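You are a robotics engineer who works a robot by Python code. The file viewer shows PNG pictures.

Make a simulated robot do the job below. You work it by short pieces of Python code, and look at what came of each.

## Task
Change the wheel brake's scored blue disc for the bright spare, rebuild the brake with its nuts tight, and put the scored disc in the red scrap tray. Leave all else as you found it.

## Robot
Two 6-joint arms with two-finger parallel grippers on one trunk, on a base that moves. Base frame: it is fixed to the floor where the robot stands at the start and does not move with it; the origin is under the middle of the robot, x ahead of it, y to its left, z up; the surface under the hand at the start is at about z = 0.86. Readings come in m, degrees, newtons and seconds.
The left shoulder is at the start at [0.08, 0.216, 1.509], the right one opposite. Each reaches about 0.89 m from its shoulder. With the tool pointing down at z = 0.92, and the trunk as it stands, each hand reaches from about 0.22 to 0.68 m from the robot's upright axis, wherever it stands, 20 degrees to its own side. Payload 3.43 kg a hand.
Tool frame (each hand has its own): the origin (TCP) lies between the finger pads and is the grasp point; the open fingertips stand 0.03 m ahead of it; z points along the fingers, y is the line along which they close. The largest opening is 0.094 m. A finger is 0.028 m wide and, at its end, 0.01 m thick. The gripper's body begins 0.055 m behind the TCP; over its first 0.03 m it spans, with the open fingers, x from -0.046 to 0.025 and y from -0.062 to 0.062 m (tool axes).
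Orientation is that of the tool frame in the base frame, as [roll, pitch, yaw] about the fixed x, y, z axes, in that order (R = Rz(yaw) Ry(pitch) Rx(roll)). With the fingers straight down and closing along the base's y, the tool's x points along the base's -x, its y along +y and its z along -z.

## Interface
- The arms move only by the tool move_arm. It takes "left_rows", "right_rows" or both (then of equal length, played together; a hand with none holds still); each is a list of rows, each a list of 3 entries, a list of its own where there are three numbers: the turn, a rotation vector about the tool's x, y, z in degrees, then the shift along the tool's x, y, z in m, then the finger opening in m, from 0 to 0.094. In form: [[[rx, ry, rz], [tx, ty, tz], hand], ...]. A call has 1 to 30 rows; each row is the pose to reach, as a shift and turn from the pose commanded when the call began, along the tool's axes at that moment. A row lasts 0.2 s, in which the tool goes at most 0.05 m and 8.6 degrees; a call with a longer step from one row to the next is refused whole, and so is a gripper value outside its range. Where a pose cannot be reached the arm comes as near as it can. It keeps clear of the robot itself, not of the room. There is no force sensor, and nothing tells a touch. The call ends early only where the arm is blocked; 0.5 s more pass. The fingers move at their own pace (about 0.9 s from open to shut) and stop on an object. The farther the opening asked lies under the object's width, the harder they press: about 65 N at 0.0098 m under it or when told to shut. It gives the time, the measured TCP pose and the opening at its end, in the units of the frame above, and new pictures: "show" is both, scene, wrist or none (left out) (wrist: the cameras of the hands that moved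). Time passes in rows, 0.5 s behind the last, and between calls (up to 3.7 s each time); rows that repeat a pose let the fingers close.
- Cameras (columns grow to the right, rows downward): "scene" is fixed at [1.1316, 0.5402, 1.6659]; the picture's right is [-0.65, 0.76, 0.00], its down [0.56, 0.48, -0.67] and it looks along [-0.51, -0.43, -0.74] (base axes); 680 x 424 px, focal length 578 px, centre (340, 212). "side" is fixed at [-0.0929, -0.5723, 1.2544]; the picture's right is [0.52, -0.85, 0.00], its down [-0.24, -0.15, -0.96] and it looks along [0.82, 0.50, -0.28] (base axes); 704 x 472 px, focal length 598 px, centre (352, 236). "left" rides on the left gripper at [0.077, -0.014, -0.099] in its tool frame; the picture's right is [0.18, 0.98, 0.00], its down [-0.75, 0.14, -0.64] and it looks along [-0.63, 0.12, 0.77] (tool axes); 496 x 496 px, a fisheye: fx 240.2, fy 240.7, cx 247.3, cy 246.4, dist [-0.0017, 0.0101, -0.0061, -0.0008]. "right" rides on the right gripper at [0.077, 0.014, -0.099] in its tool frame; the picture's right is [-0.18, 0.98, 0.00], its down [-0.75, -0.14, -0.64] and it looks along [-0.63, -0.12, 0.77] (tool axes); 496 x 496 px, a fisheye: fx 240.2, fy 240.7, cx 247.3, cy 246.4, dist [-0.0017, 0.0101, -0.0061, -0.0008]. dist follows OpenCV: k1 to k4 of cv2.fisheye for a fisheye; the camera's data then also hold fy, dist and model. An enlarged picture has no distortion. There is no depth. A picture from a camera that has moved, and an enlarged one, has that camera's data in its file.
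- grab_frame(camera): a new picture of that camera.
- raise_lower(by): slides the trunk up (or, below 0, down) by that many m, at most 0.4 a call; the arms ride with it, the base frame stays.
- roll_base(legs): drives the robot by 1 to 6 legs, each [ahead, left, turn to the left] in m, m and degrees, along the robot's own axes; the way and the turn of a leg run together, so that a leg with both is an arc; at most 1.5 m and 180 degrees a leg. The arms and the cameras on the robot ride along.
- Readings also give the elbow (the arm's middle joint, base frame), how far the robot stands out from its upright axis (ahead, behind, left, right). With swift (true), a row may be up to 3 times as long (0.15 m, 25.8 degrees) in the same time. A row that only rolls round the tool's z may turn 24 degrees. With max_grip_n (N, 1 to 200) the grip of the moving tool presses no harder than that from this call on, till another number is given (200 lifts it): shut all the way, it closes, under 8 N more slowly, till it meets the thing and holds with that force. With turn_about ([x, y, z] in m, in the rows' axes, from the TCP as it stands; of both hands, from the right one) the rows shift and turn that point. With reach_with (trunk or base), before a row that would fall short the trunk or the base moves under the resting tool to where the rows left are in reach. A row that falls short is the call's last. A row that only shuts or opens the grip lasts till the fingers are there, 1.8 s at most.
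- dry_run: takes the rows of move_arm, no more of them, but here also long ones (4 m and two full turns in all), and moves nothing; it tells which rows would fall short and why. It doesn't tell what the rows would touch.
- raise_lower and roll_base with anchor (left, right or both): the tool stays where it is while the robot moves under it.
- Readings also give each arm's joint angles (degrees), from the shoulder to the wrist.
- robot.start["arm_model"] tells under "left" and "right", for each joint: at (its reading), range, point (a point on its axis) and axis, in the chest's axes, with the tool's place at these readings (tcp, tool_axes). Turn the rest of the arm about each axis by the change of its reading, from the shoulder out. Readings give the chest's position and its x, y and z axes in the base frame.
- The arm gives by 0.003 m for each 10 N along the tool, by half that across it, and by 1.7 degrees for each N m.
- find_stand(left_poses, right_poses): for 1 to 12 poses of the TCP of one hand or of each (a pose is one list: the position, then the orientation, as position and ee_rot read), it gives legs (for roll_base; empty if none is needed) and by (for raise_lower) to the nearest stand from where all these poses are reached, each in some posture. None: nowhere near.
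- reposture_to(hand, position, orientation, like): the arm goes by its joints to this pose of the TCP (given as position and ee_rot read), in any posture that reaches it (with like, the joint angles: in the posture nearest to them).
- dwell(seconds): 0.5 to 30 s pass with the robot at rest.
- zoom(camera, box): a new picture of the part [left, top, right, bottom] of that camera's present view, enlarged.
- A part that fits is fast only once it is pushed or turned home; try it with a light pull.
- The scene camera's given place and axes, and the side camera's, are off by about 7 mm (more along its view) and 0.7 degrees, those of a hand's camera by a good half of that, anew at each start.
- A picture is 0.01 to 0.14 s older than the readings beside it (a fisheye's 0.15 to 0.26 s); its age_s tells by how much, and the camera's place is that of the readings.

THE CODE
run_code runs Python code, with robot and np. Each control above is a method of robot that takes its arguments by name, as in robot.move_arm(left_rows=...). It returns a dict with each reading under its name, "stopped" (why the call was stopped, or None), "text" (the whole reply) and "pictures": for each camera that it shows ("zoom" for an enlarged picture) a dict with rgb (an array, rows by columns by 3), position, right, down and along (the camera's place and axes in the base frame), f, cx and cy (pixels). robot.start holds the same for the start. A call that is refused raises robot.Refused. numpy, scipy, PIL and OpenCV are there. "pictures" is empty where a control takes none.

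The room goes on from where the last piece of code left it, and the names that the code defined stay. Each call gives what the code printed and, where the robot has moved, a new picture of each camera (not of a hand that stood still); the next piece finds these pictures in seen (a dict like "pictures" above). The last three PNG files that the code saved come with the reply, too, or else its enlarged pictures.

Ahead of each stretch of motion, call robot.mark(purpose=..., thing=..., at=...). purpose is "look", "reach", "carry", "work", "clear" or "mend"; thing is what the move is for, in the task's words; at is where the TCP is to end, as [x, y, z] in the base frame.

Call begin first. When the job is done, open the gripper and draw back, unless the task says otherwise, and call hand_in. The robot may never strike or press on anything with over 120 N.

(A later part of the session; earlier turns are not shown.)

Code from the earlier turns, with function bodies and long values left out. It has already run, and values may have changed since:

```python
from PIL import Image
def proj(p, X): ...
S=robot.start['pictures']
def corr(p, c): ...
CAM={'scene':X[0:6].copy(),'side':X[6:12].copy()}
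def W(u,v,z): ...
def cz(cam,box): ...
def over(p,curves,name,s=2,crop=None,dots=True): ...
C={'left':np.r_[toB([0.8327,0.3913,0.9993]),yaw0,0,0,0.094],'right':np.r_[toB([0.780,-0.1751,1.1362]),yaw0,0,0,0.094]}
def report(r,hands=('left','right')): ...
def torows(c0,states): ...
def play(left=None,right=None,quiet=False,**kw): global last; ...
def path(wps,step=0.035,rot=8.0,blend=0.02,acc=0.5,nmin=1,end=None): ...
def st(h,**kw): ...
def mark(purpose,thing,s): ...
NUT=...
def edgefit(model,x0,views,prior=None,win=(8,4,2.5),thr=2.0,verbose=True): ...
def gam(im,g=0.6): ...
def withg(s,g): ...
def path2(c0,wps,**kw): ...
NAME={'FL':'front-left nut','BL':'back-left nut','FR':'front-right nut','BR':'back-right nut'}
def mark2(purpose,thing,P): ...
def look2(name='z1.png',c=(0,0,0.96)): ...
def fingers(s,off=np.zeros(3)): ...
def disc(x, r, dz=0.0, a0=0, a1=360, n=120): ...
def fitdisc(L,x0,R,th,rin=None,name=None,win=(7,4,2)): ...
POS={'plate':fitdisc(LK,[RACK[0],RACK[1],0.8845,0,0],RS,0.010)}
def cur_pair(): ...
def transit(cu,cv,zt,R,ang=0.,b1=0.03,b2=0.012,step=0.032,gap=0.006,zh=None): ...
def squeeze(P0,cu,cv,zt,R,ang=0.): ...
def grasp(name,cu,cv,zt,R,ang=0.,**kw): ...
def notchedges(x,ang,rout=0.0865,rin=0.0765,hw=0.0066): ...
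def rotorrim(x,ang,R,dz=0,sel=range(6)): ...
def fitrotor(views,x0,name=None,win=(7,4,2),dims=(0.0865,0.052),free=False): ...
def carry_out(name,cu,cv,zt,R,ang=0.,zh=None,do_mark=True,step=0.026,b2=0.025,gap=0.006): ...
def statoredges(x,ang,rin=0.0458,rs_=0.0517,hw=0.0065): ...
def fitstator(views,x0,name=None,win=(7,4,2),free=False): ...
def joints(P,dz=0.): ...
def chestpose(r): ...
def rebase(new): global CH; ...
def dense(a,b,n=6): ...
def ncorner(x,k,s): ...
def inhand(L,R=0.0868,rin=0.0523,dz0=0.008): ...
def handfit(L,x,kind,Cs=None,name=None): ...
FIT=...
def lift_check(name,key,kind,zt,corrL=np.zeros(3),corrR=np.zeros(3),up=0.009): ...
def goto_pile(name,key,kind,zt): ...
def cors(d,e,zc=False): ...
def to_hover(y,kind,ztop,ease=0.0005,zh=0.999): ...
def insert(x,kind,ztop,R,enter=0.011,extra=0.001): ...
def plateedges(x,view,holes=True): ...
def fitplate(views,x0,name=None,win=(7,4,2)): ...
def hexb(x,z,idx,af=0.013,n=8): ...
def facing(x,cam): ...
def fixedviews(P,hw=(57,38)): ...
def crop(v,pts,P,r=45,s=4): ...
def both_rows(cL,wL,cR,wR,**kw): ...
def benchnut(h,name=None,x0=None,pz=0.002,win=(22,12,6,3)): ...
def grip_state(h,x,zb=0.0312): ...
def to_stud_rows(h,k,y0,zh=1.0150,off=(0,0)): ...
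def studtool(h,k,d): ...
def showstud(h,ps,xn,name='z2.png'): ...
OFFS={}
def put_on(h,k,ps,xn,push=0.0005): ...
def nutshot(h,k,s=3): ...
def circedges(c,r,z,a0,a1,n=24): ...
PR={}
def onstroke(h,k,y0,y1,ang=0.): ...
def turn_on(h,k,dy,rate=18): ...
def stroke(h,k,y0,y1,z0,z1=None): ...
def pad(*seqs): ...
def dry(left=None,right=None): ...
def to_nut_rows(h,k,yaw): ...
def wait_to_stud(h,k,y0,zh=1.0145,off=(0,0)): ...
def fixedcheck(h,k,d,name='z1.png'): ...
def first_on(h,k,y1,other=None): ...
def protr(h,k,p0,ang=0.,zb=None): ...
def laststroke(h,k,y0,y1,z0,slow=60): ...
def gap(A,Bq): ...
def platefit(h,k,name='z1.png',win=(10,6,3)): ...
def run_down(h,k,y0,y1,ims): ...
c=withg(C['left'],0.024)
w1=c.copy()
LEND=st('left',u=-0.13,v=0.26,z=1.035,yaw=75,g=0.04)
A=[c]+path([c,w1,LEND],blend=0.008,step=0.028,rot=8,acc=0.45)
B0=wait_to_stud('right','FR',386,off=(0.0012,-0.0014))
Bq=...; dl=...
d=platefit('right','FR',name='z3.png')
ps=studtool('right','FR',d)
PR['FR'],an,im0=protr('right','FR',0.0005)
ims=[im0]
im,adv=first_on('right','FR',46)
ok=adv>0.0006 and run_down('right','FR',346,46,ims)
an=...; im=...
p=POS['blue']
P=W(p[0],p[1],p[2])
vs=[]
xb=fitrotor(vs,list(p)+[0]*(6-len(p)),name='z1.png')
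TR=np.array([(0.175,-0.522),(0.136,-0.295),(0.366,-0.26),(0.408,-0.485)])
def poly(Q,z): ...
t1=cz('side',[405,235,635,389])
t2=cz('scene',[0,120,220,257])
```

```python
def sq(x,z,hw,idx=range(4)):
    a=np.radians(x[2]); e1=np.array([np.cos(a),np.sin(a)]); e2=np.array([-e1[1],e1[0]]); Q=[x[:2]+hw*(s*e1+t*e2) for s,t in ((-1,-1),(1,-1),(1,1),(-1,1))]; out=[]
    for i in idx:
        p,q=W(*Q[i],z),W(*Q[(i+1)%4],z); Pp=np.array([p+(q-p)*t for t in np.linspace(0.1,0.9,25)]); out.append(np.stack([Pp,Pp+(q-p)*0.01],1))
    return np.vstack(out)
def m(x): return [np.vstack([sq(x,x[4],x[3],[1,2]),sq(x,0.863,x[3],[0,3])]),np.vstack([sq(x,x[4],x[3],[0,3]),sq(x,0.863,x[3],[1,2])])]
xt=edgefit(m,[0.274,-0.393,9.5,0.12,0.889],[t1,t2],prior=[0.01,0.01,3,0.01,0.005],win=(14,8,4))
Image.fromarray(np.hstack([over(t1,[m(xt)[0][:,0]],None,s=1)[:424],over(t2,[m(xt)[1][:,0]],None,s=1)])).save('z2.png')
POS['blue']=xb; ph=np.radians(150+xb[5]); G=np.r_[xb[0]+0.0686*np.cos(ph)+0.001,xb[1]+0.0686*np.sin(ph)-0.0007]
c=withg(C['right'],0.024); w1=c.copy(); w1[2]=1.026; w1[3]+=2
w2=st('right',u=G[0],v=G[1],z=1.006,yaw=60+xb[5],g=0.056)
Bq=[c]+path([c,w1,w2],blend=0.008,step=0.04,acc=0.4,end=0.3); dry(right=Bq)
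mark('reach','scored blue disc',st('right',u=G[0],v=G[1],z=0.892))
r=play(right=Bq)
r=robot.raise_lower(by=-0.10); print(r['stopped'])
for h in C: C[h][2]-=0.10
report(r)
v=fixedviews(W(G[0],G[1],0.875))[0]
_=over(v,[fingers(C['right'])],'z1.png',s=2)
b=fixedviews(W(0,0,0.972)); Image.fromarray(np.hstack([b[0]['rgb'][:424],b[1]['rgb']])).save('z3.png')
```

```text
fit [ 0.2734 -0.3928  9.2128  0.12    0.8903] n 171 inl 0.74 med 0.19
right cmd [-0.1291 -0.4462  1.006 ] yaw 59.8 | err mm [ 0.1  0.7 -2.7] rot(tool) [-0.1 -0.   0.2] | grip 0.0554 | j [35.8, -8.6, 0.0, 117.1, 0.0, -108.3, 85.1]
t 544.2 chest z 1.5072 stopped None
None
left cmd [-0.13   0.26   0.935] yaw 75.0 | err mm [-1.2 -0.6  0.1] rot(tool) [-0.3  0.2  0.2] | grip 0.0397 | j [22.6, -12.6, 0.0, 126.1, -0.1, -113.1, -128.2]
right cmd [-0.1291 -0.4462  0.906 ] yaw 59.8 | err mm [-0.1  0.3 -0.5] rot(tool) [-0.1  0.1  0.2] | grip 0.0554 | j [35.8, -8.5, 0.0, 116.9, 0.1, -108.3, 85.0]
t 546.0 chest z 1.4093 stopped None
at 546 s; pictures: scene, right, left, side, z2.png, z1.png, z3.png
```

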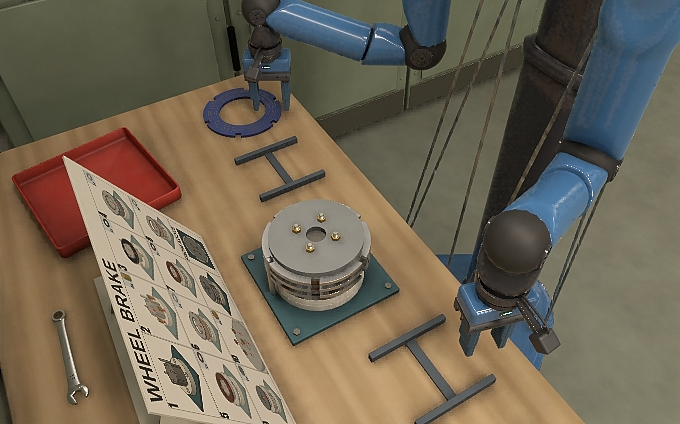

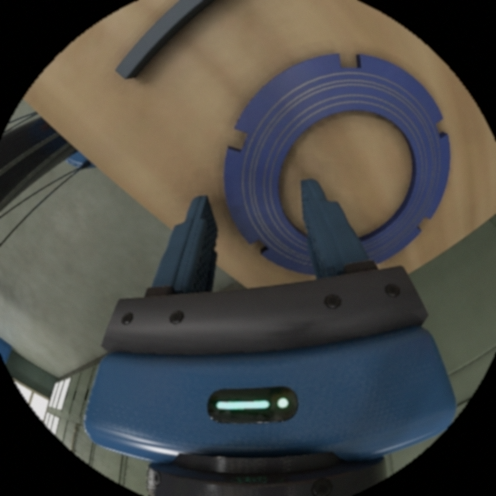

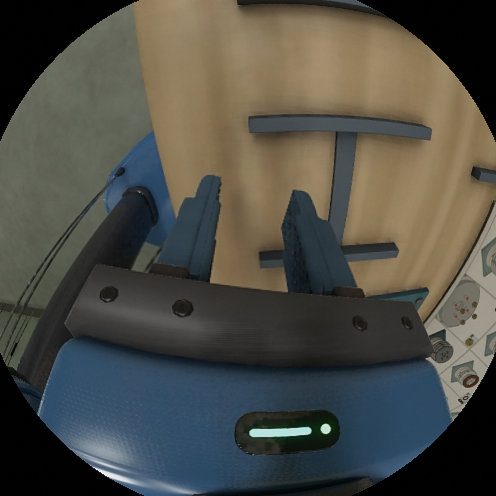

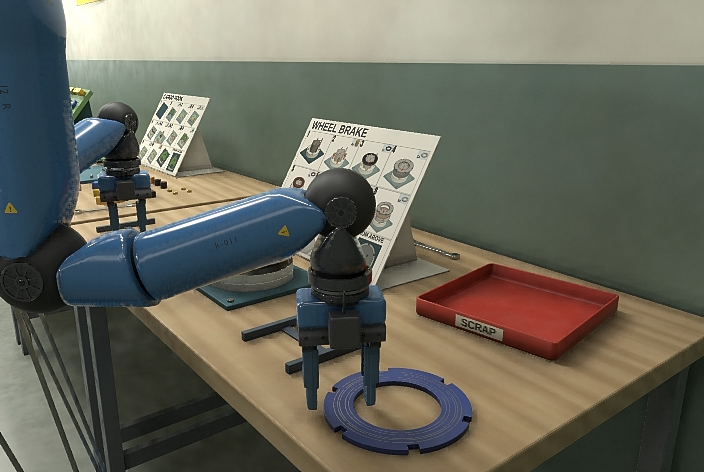

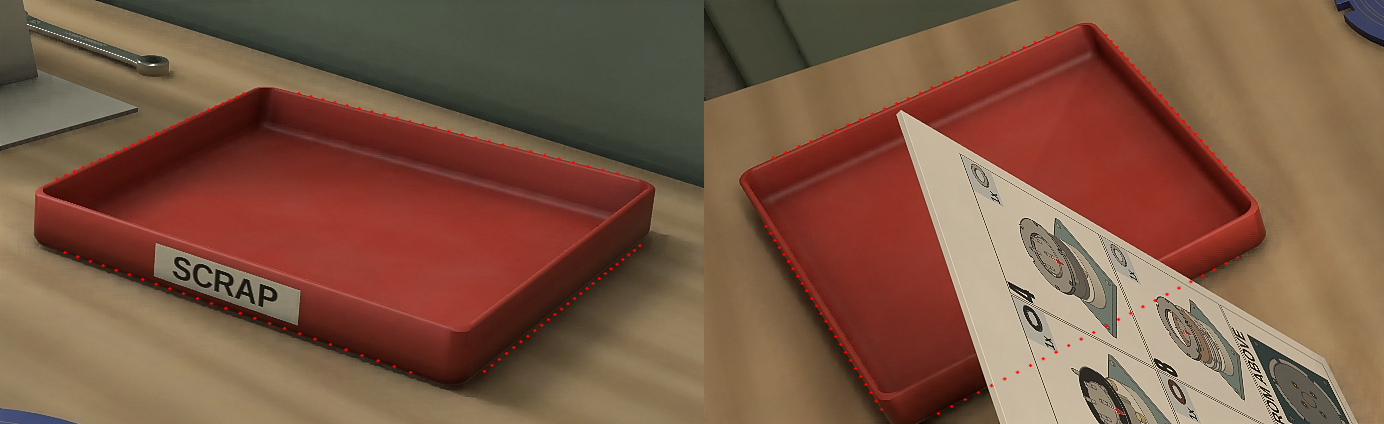

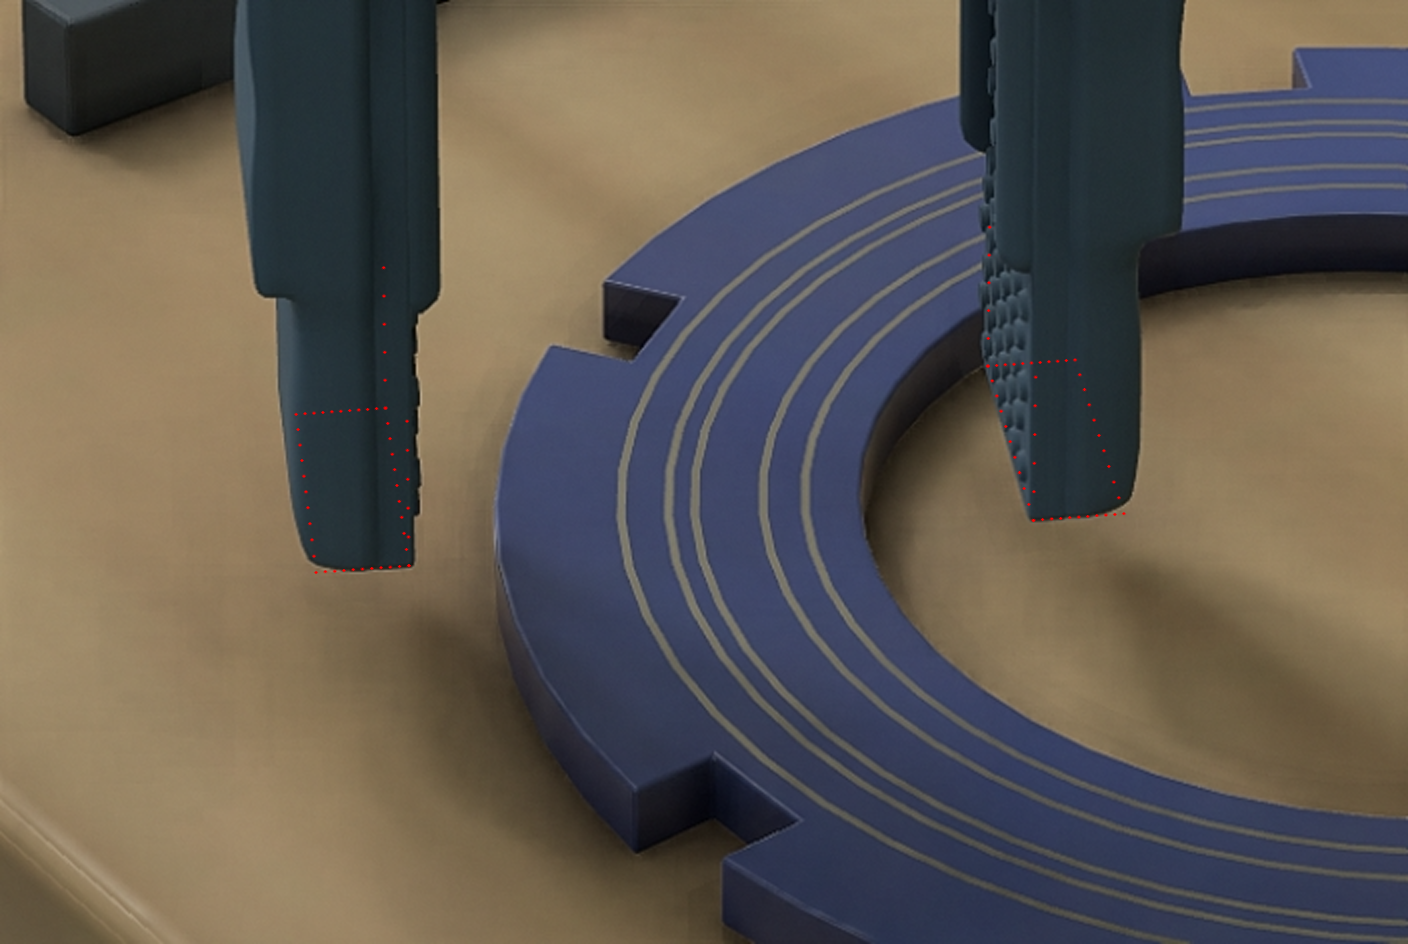

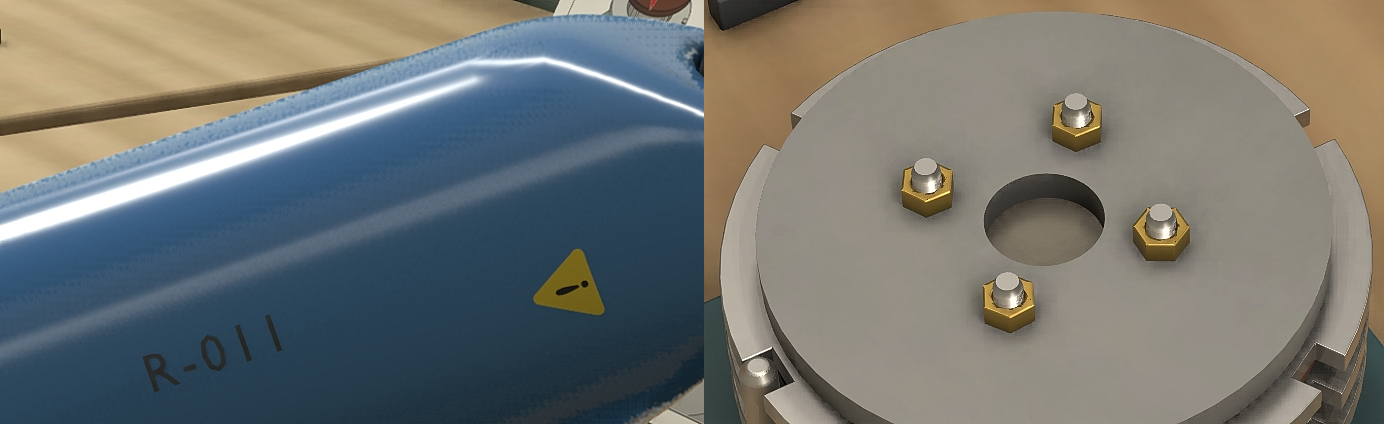

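```python
g=st('right',z=0.8915)
r=play(right=path([C['right'],g],step=0.008,acc=0.6,end=0.4)+[withg(g,0.0)])
assert 0.033<r['right_grip_width']<0.039
TT=np.r_[0.278+0.0686*np.cos(ph),-0.394+0.0686*np.sin(ph)]
mark('carry','scored blue disc',st('right',u=TT[0],v=TT[1],z=0.896))
r=play(right=path2(C['right'],[st('right',z=0.935)],step=0.014,acc=0.35))
P=W(xb[0],xb[1],0.91); vs=[]
for cam,hw in (('side',100),('scene',60)):
    a=proj(corr(S[cam],CAM[cam]),P)[0]; hh=hw*(472/704 if cam=='side' else 424/680)
    vs.append(cz(cam,[a[0]-hw,a[1]-hh,a[0]+hw,a[1]+hh]))
y=fitrotor(vs,[xb[0],xb[1],0.908,0,0,xb[5]],name='z1.png',win=(14,8,4,2))
```

```text
right cmd [-0.1291 -0.4462  0.8915] yaw 59.8 | err mm [-1.2  1.2 -0.7] rot(tool) [ 0. -0. -0.] | grip 0.0358 | j [35.8, -9.0, 0.0, 114.6, 0.0, -105.6, 84.7]
t 547.6 chest z 1.4093 stopped None
right cmd [-0.1291 -0.4462  0.935 ] yaw 59.8 | err mm [ 0.4  0.7 -0.2] rot(tool) [ 0.5 -0.  -0.1] | grip 0.0358 | j [35.8, -7.2, 0.0, 121.1, 0.0, -114.2, 84.6]
t 549.5 chest z 1.4092 stopped None
fit [-0.0682 -0.48    0.9084  0.0309  0.0437  1.632 ] n 392 inl 0.54 med 0.9
at 549 s; pictures: scene, right, side, z1.png
```

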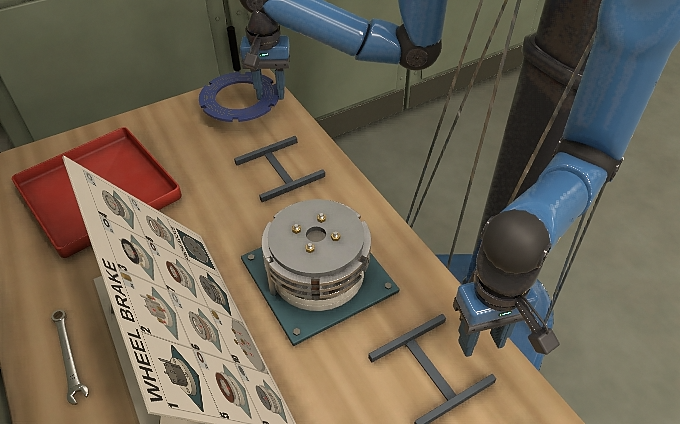

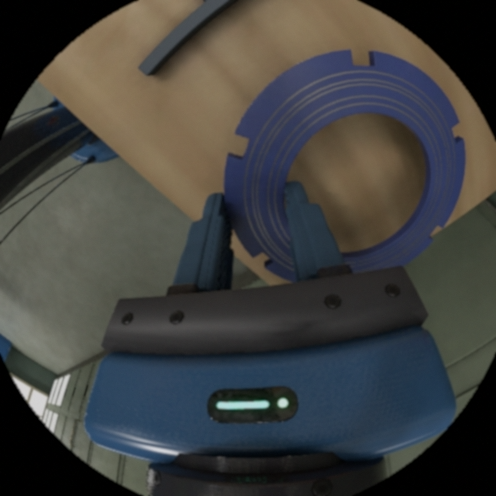

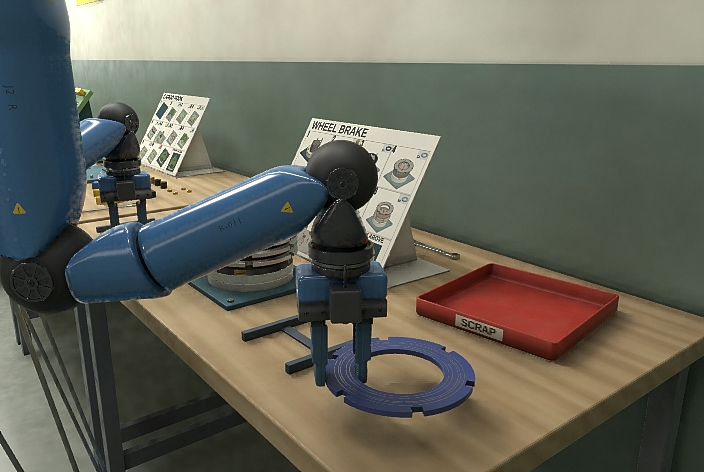

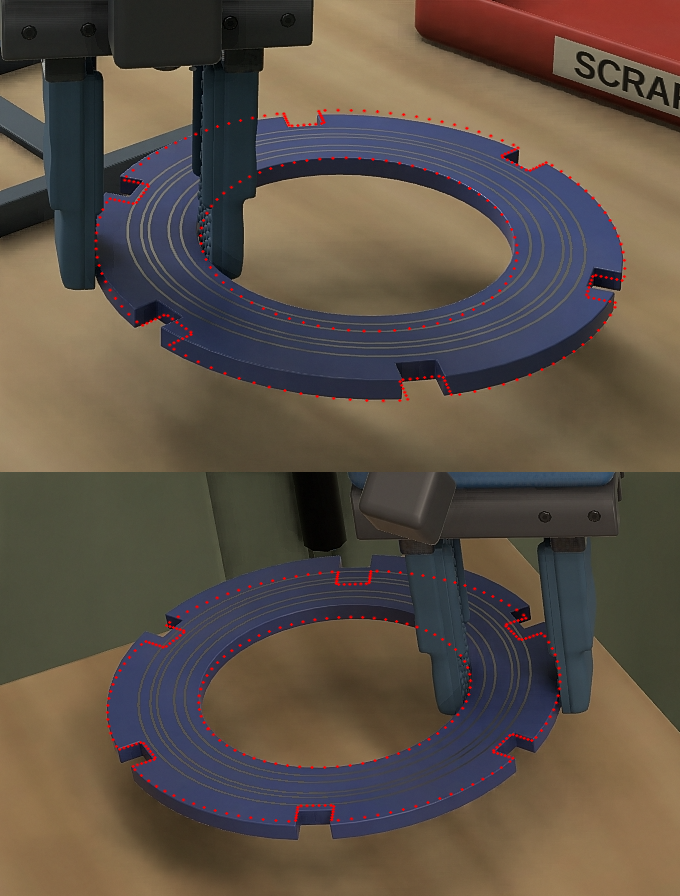

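```python
y=fitrotor(vs,[xb[0],xb[1],0.9112,0,0,xb[5]],win=(7,4,2))
assert np.hypot(y[3],y[4])<0.04 and y[2]>0.908
off=y[:2]-C['right'][:2]; TT=np.array([0.278,-0.394])-off
w1=st('right',u=TT[0]-0.002,v=TT[1],z=0.946); w2=st('right',u=TT[0],v=TT[1],z=0.8955)
Bq=path2(C['right'],[w1,w2],blend=0.016,step=0.03,acc=0.25,end=0.14); dry(right=Bq); print(len(Bq),np.round([b[[0,2]] for b in Bq[-10:]],3).tolist())
r=play(right=Bq)
t1=cz('side',[405,225,635,379]); t2=cz('scene',[0,120,220,257])
y=fitrotor([t1,t2],[0.278,-0.394,0.871,0,0,xb[5]],name='z1.png',win=(7,4,2))
```

```text
fit [-0.069  -0.4796  0.9111 -0.0026  0.003   0.9524] n 496 inl 0.71 med 0.66
20 [[0.129, 0.943], [0.157, 0.944], [0.184, 0.945], [0.206, 0.945], [0.216, 0.931], [0.217, 0.916], [0.217, 0.905], [0.218, 0.898], [0.218, 0.896], [0.218, 0.896]]
right cmd [ 0.2179 -0.3607  0.8955] yaw 59.8 | err mm [-1.   0.7  0.4] rot(tool) [-0.1 -0.1 -0.2] | grip 0.0358 | j [8.7, 44.7, 0.0, 38.3, -0.1, -82.7, 111.8]
t 554.2 chest z 1.4085 stopped None
fit [ 2.783e-01 -3.929e-01  8.729e-01  8.100e-03  3.000e-04  6.797e-01] n 423 inl 0.78 med 0.48
at 554 s; pictures: scene, right, side, z1.png
```

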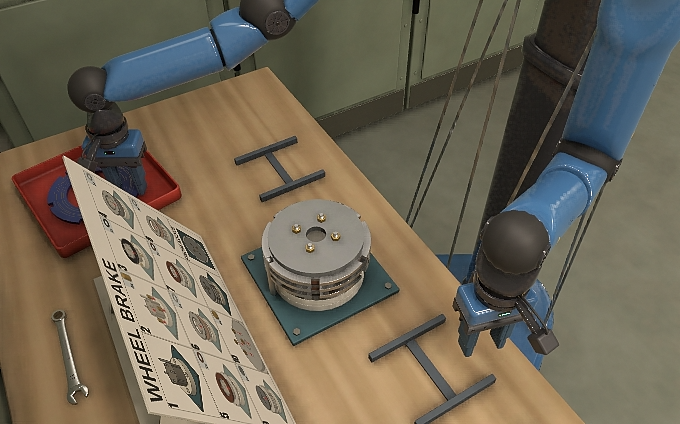

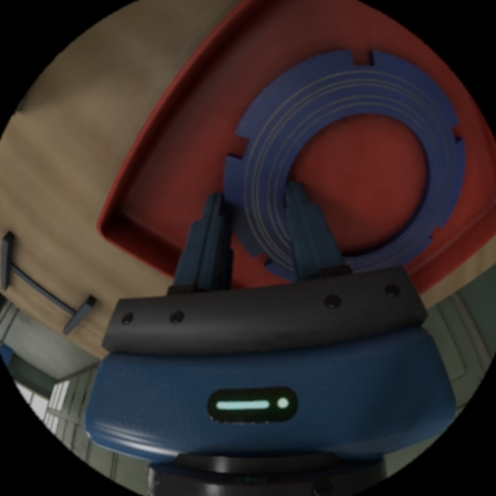

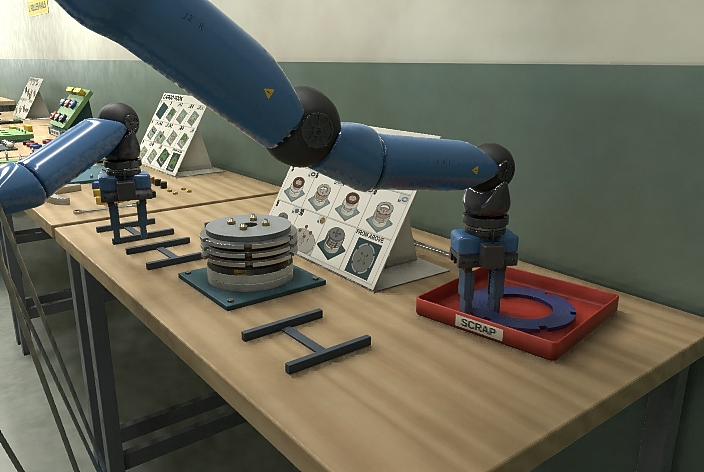

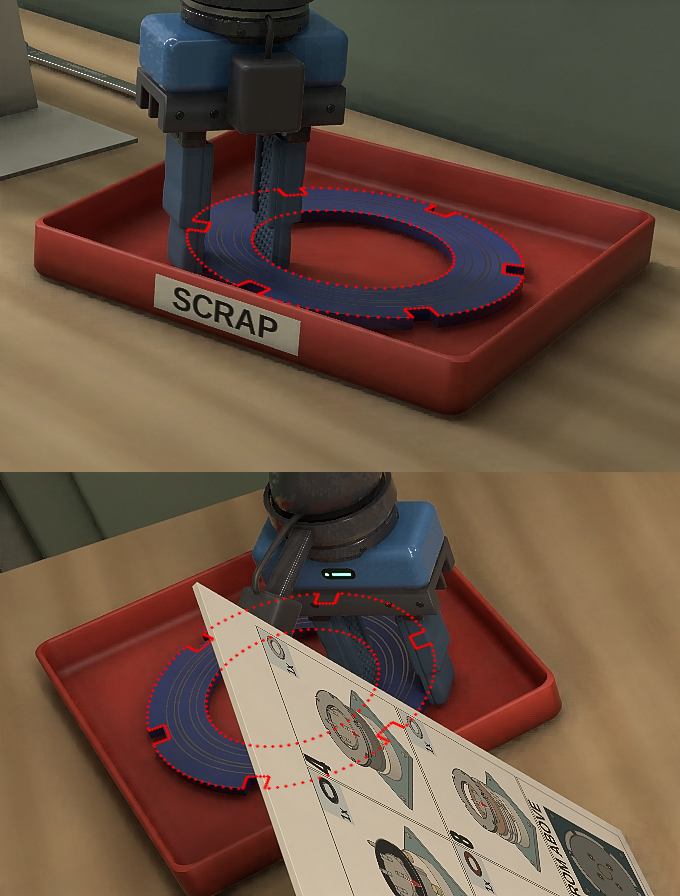

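```python
c=withg(C['right'],0.052); w1=c.copy(); w1[2]=0.948; w2=st('right',u=0.07,v=-0.36,z=0.955,g=0.056)
Bq=[c]+path([c,w1,w2],blend=0.015,step=0.03,acc=0.4,end=0.35); dry(right=Bq); print(np.round([b[[0,2]] for b in Bq],3).tolist())
mark('clear','scored blue disc',st('right',u=0.07,v=-0.36,z=1.055))
r=play(right=Bq)
r=robot.raise_lower(by=0.10); print(r['stopped'])
for h in C: C[h][2]+=0.10
report(r)
t1=cz('side',[405,225,635,379]); t2=cz('scene',[0,120,220,257])
y=fitrotor([t1,t2],[0.278,-0.393,0.872,0,0,0.6],win=(7,4,2))
L=look2(c=(0,0,0.945)); xpl=FIT['plate'](L,[0,0,0.9696,0,0,0])
b=fixedviews(W(0,0,0.972)); Image.fromarray(np.vstack([np.hstack([b[0]['rgb'][:424],b[1]['rgb']]),np.hstack([t1['rgb'][:424],t2['rgb']])])).save('z2.png')
Image.fromarray(gam(cz('side',[170,200,335,311])['rgb'],0.8)).resize((1232,826),Image.BICUBIC).save('z1.png')
for k in NUT:
    a0={'FL':23.3,'BR':55,'BL':1,'FR':54}[k]
    def m(x): return [np.vstack([hexb(x,x[3]+0.0065,facing(x,v)),hexb(x,x[3],facing(x,v))]) for v in b]
    x=edgefit(m,[*NUT[k],a0,0.9696],b,prior=[0.001,0.001,5,0.001],win=(4,2),verbose=False); print(k,x.round(4))
```

```text
[[0.218, 0.896], [0.218, 0.904], [0.218, 0.923], [0.208, 0.948], [0.179, 0.95], [0.15, 0.951], [0.122, 0.953], [0.094, 0.954], [0.077, 0.955], [0.07, 0.955]]
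right cmd [ 0.07  -0.36   0.955] yaw 59.8 | err mm [-0.9  1.9 -1.2] rot(tool) [-0.2 -0.1 -0.2] | grip 0.0558 | j [11.2, 16.9, 0.0, 95.6, -0.1, -112.3, 109.1]
t 558.2 chest z 1.4084 stopped None
None
left cmd [-0.13   0.26   1.035] yaw 75.0 | err mm [-0.9 -0.5 -1.3] rot(tool) [-0.2  0.2  0.2] | grip 0.0397 | j [22.5, -12.6, 0.0, 126.0, -0.1, -113.2, -128.1]
right cmd [ 0.07  -0.36   1.055] yaw 59.8 | err mm [-0.2  1.  -1.9] rot(tool) [-0.1 -0.2 -0.2] | grip 0.0558 | j [11.2, 16.8, 0.0, 95.6, -0.1, -112.3, 109.1]
t 560.0 chest z 1.5073 stopped None
fit [ 2.792e-01 -3.930e-01  8.716e-01  3.200e-03  8.000e-04  9.383e-01] n 497 inl 0.79 med 0.5
fit [ 2.0000e-04  1.0000e-04  9.6950e-01  2.0000e-03 -6.0000e-04  4.7358e+00] n 511 inl 0.83 med 0.26
FL [-2.26000e-02  2.29000e-02  2.79071e+01  9.69600e-01]
BL [0.0226 0.0229 2.788  0.9695]
FR [-2.27000e-02 -2.25000e-02  5.69454e+01  9.69400e-01]
Traceback (most recent call last):
  File "code118", line 16, in <module>
    x=edgefit(m,[*NUT[k],a0,0.9696],b,prior=[0.001,0.001,5,0.001],win=(4,2),verbose=False); print(k,x.round(4))
  File "code20", line 24, in edgefit
    r=least_squares(f,x,loss='cauchy',f_scale=0.8,x_scale=0.001); x=r.x
  File "code20", line 21, in f
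    o=[np.sum((proj(v,cur[:,0])-m[1])*m[2],axis=1)[m[0]] for v,cur,m in zip(views,model(x),M)]
               ~~~~~~~~~~~~~~~~^~~~~
ValueError: operands could not be broadcast together with shapes (32,2) (48,2)
at 560 s; pictures: scene, right, left, side, z2.png, z1.png
```

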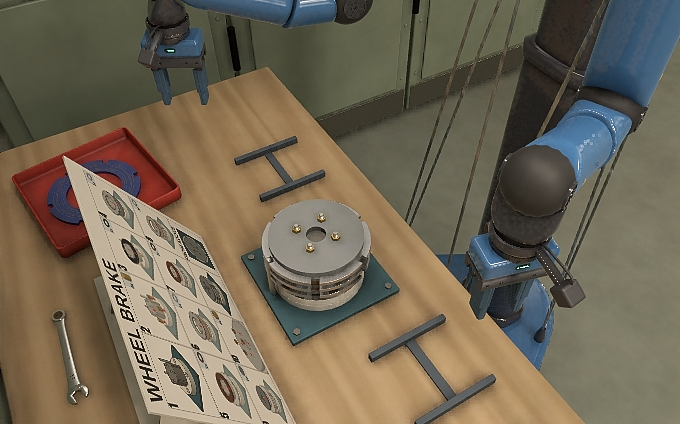

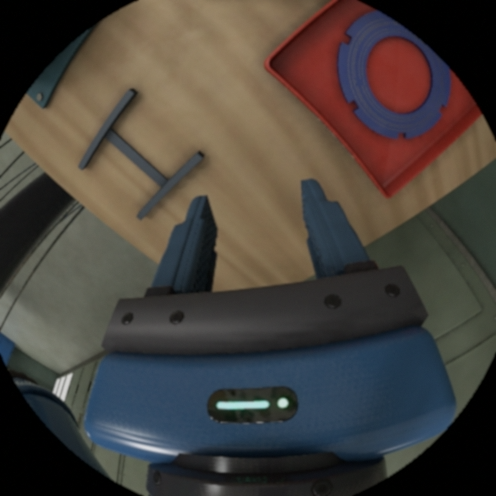

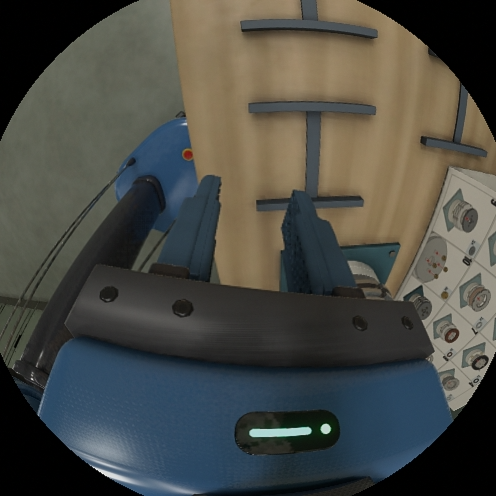

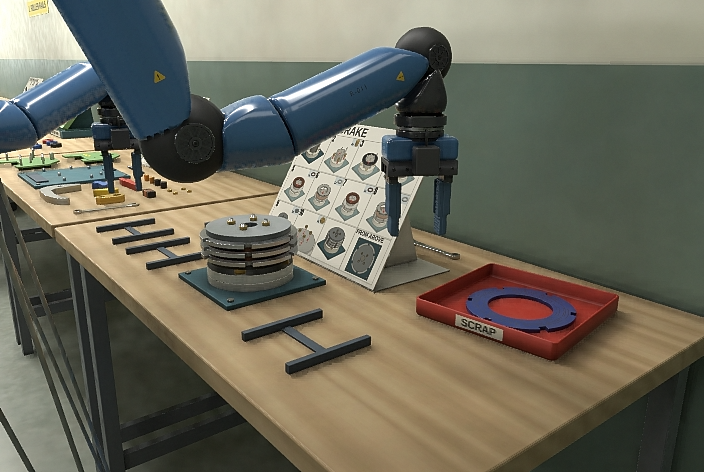

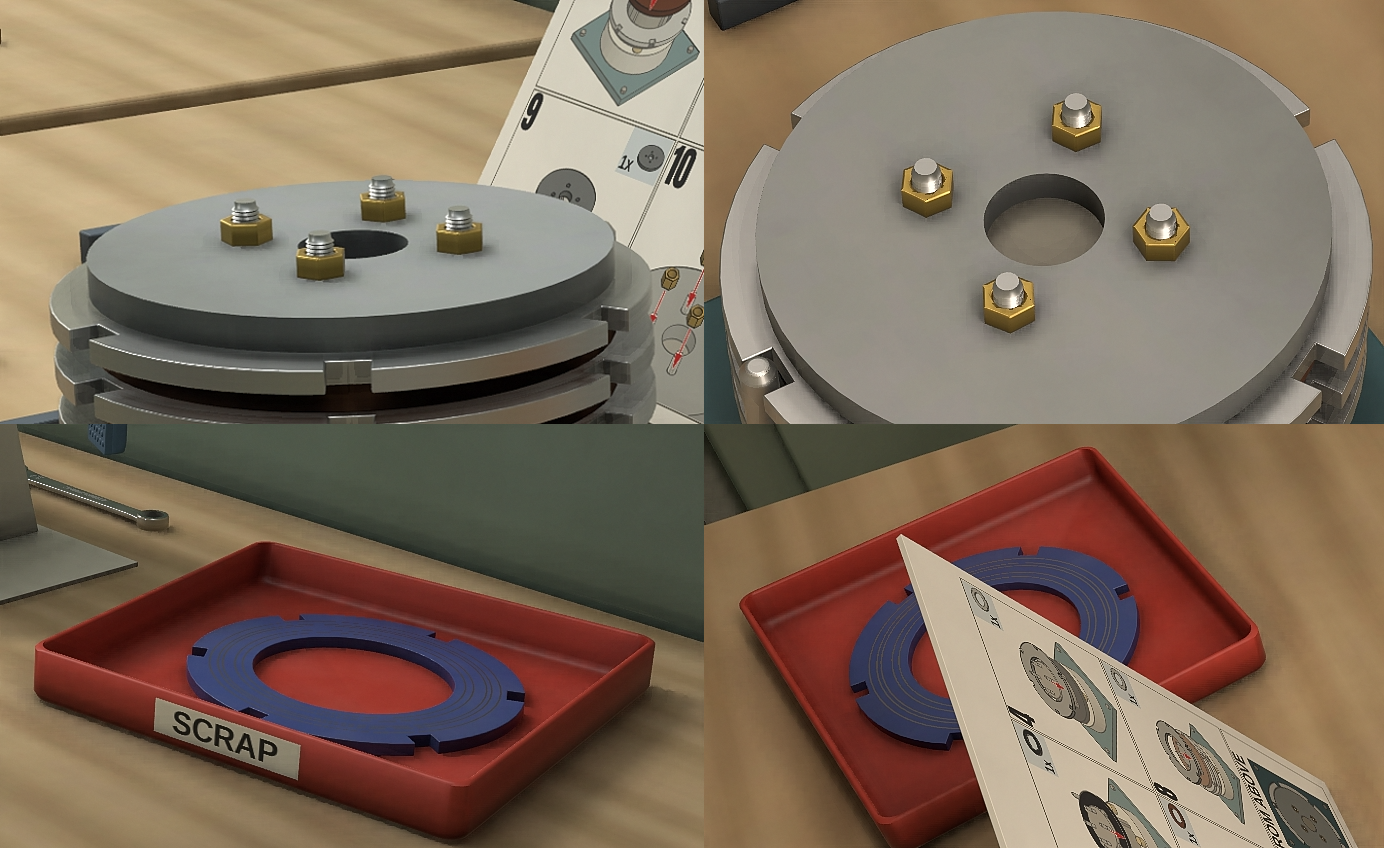

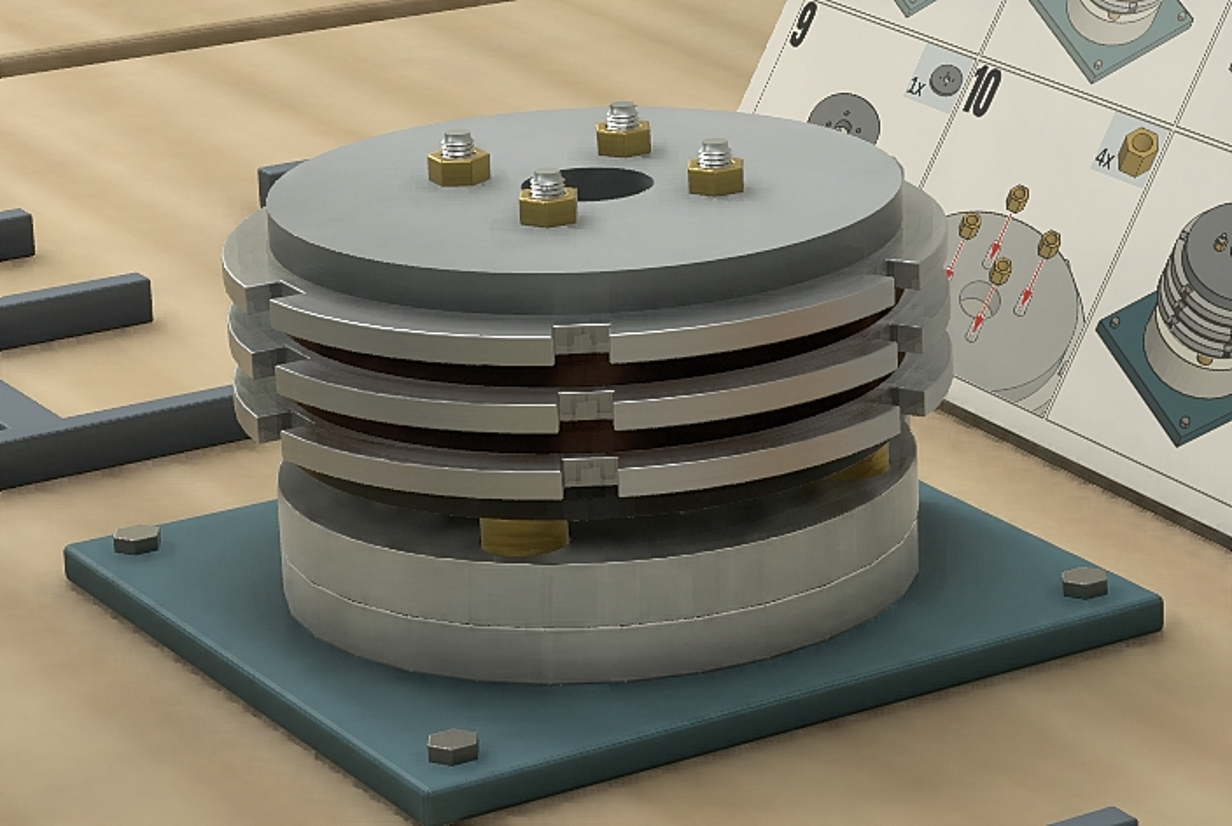

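```python
x0=[*NUT['BR'],57,0.9696]; fc=[facing(x0,v) for v in b]
def m(x): return [np.vstack([hexb(x,x[3]+0.0065,f),hexb(x,x[3],f)]) for f in fc]
print('BR',edgefit(m,x0,b,prior=[0.001,0.001,5,0.001],win=(4,2),verbose=False).round(4))
P0=robot.start['pictures']
rows_=[]
for cam in ('scene','side'):
    a=P0[cam]['rgb']; n=robot.grab_frame(camera=cam)['pictures'][cam]['rgb']; rows_.append(np.hstack([a[:,:680],n[:,:680]]))
Image.fromarray(np.vstack(rows_)).save('z1.png')
```

```text
BR [ 2.27000e-02 -2.25000e-02  5.74805e+01  9.69500e-01]
at 560 s; pictures: z1.png
```

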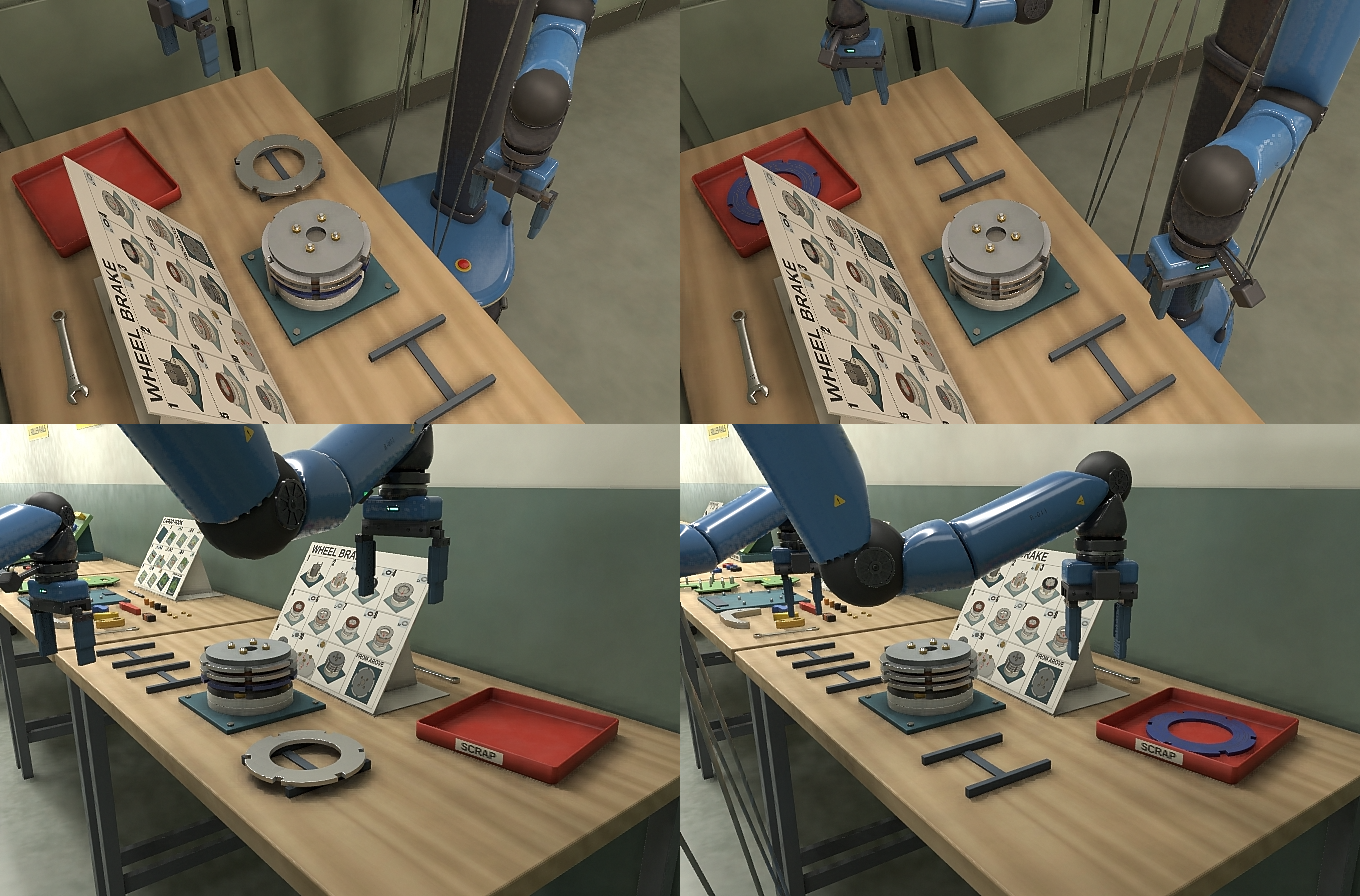

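Request:
hand_in()

```text
Handed in.
```

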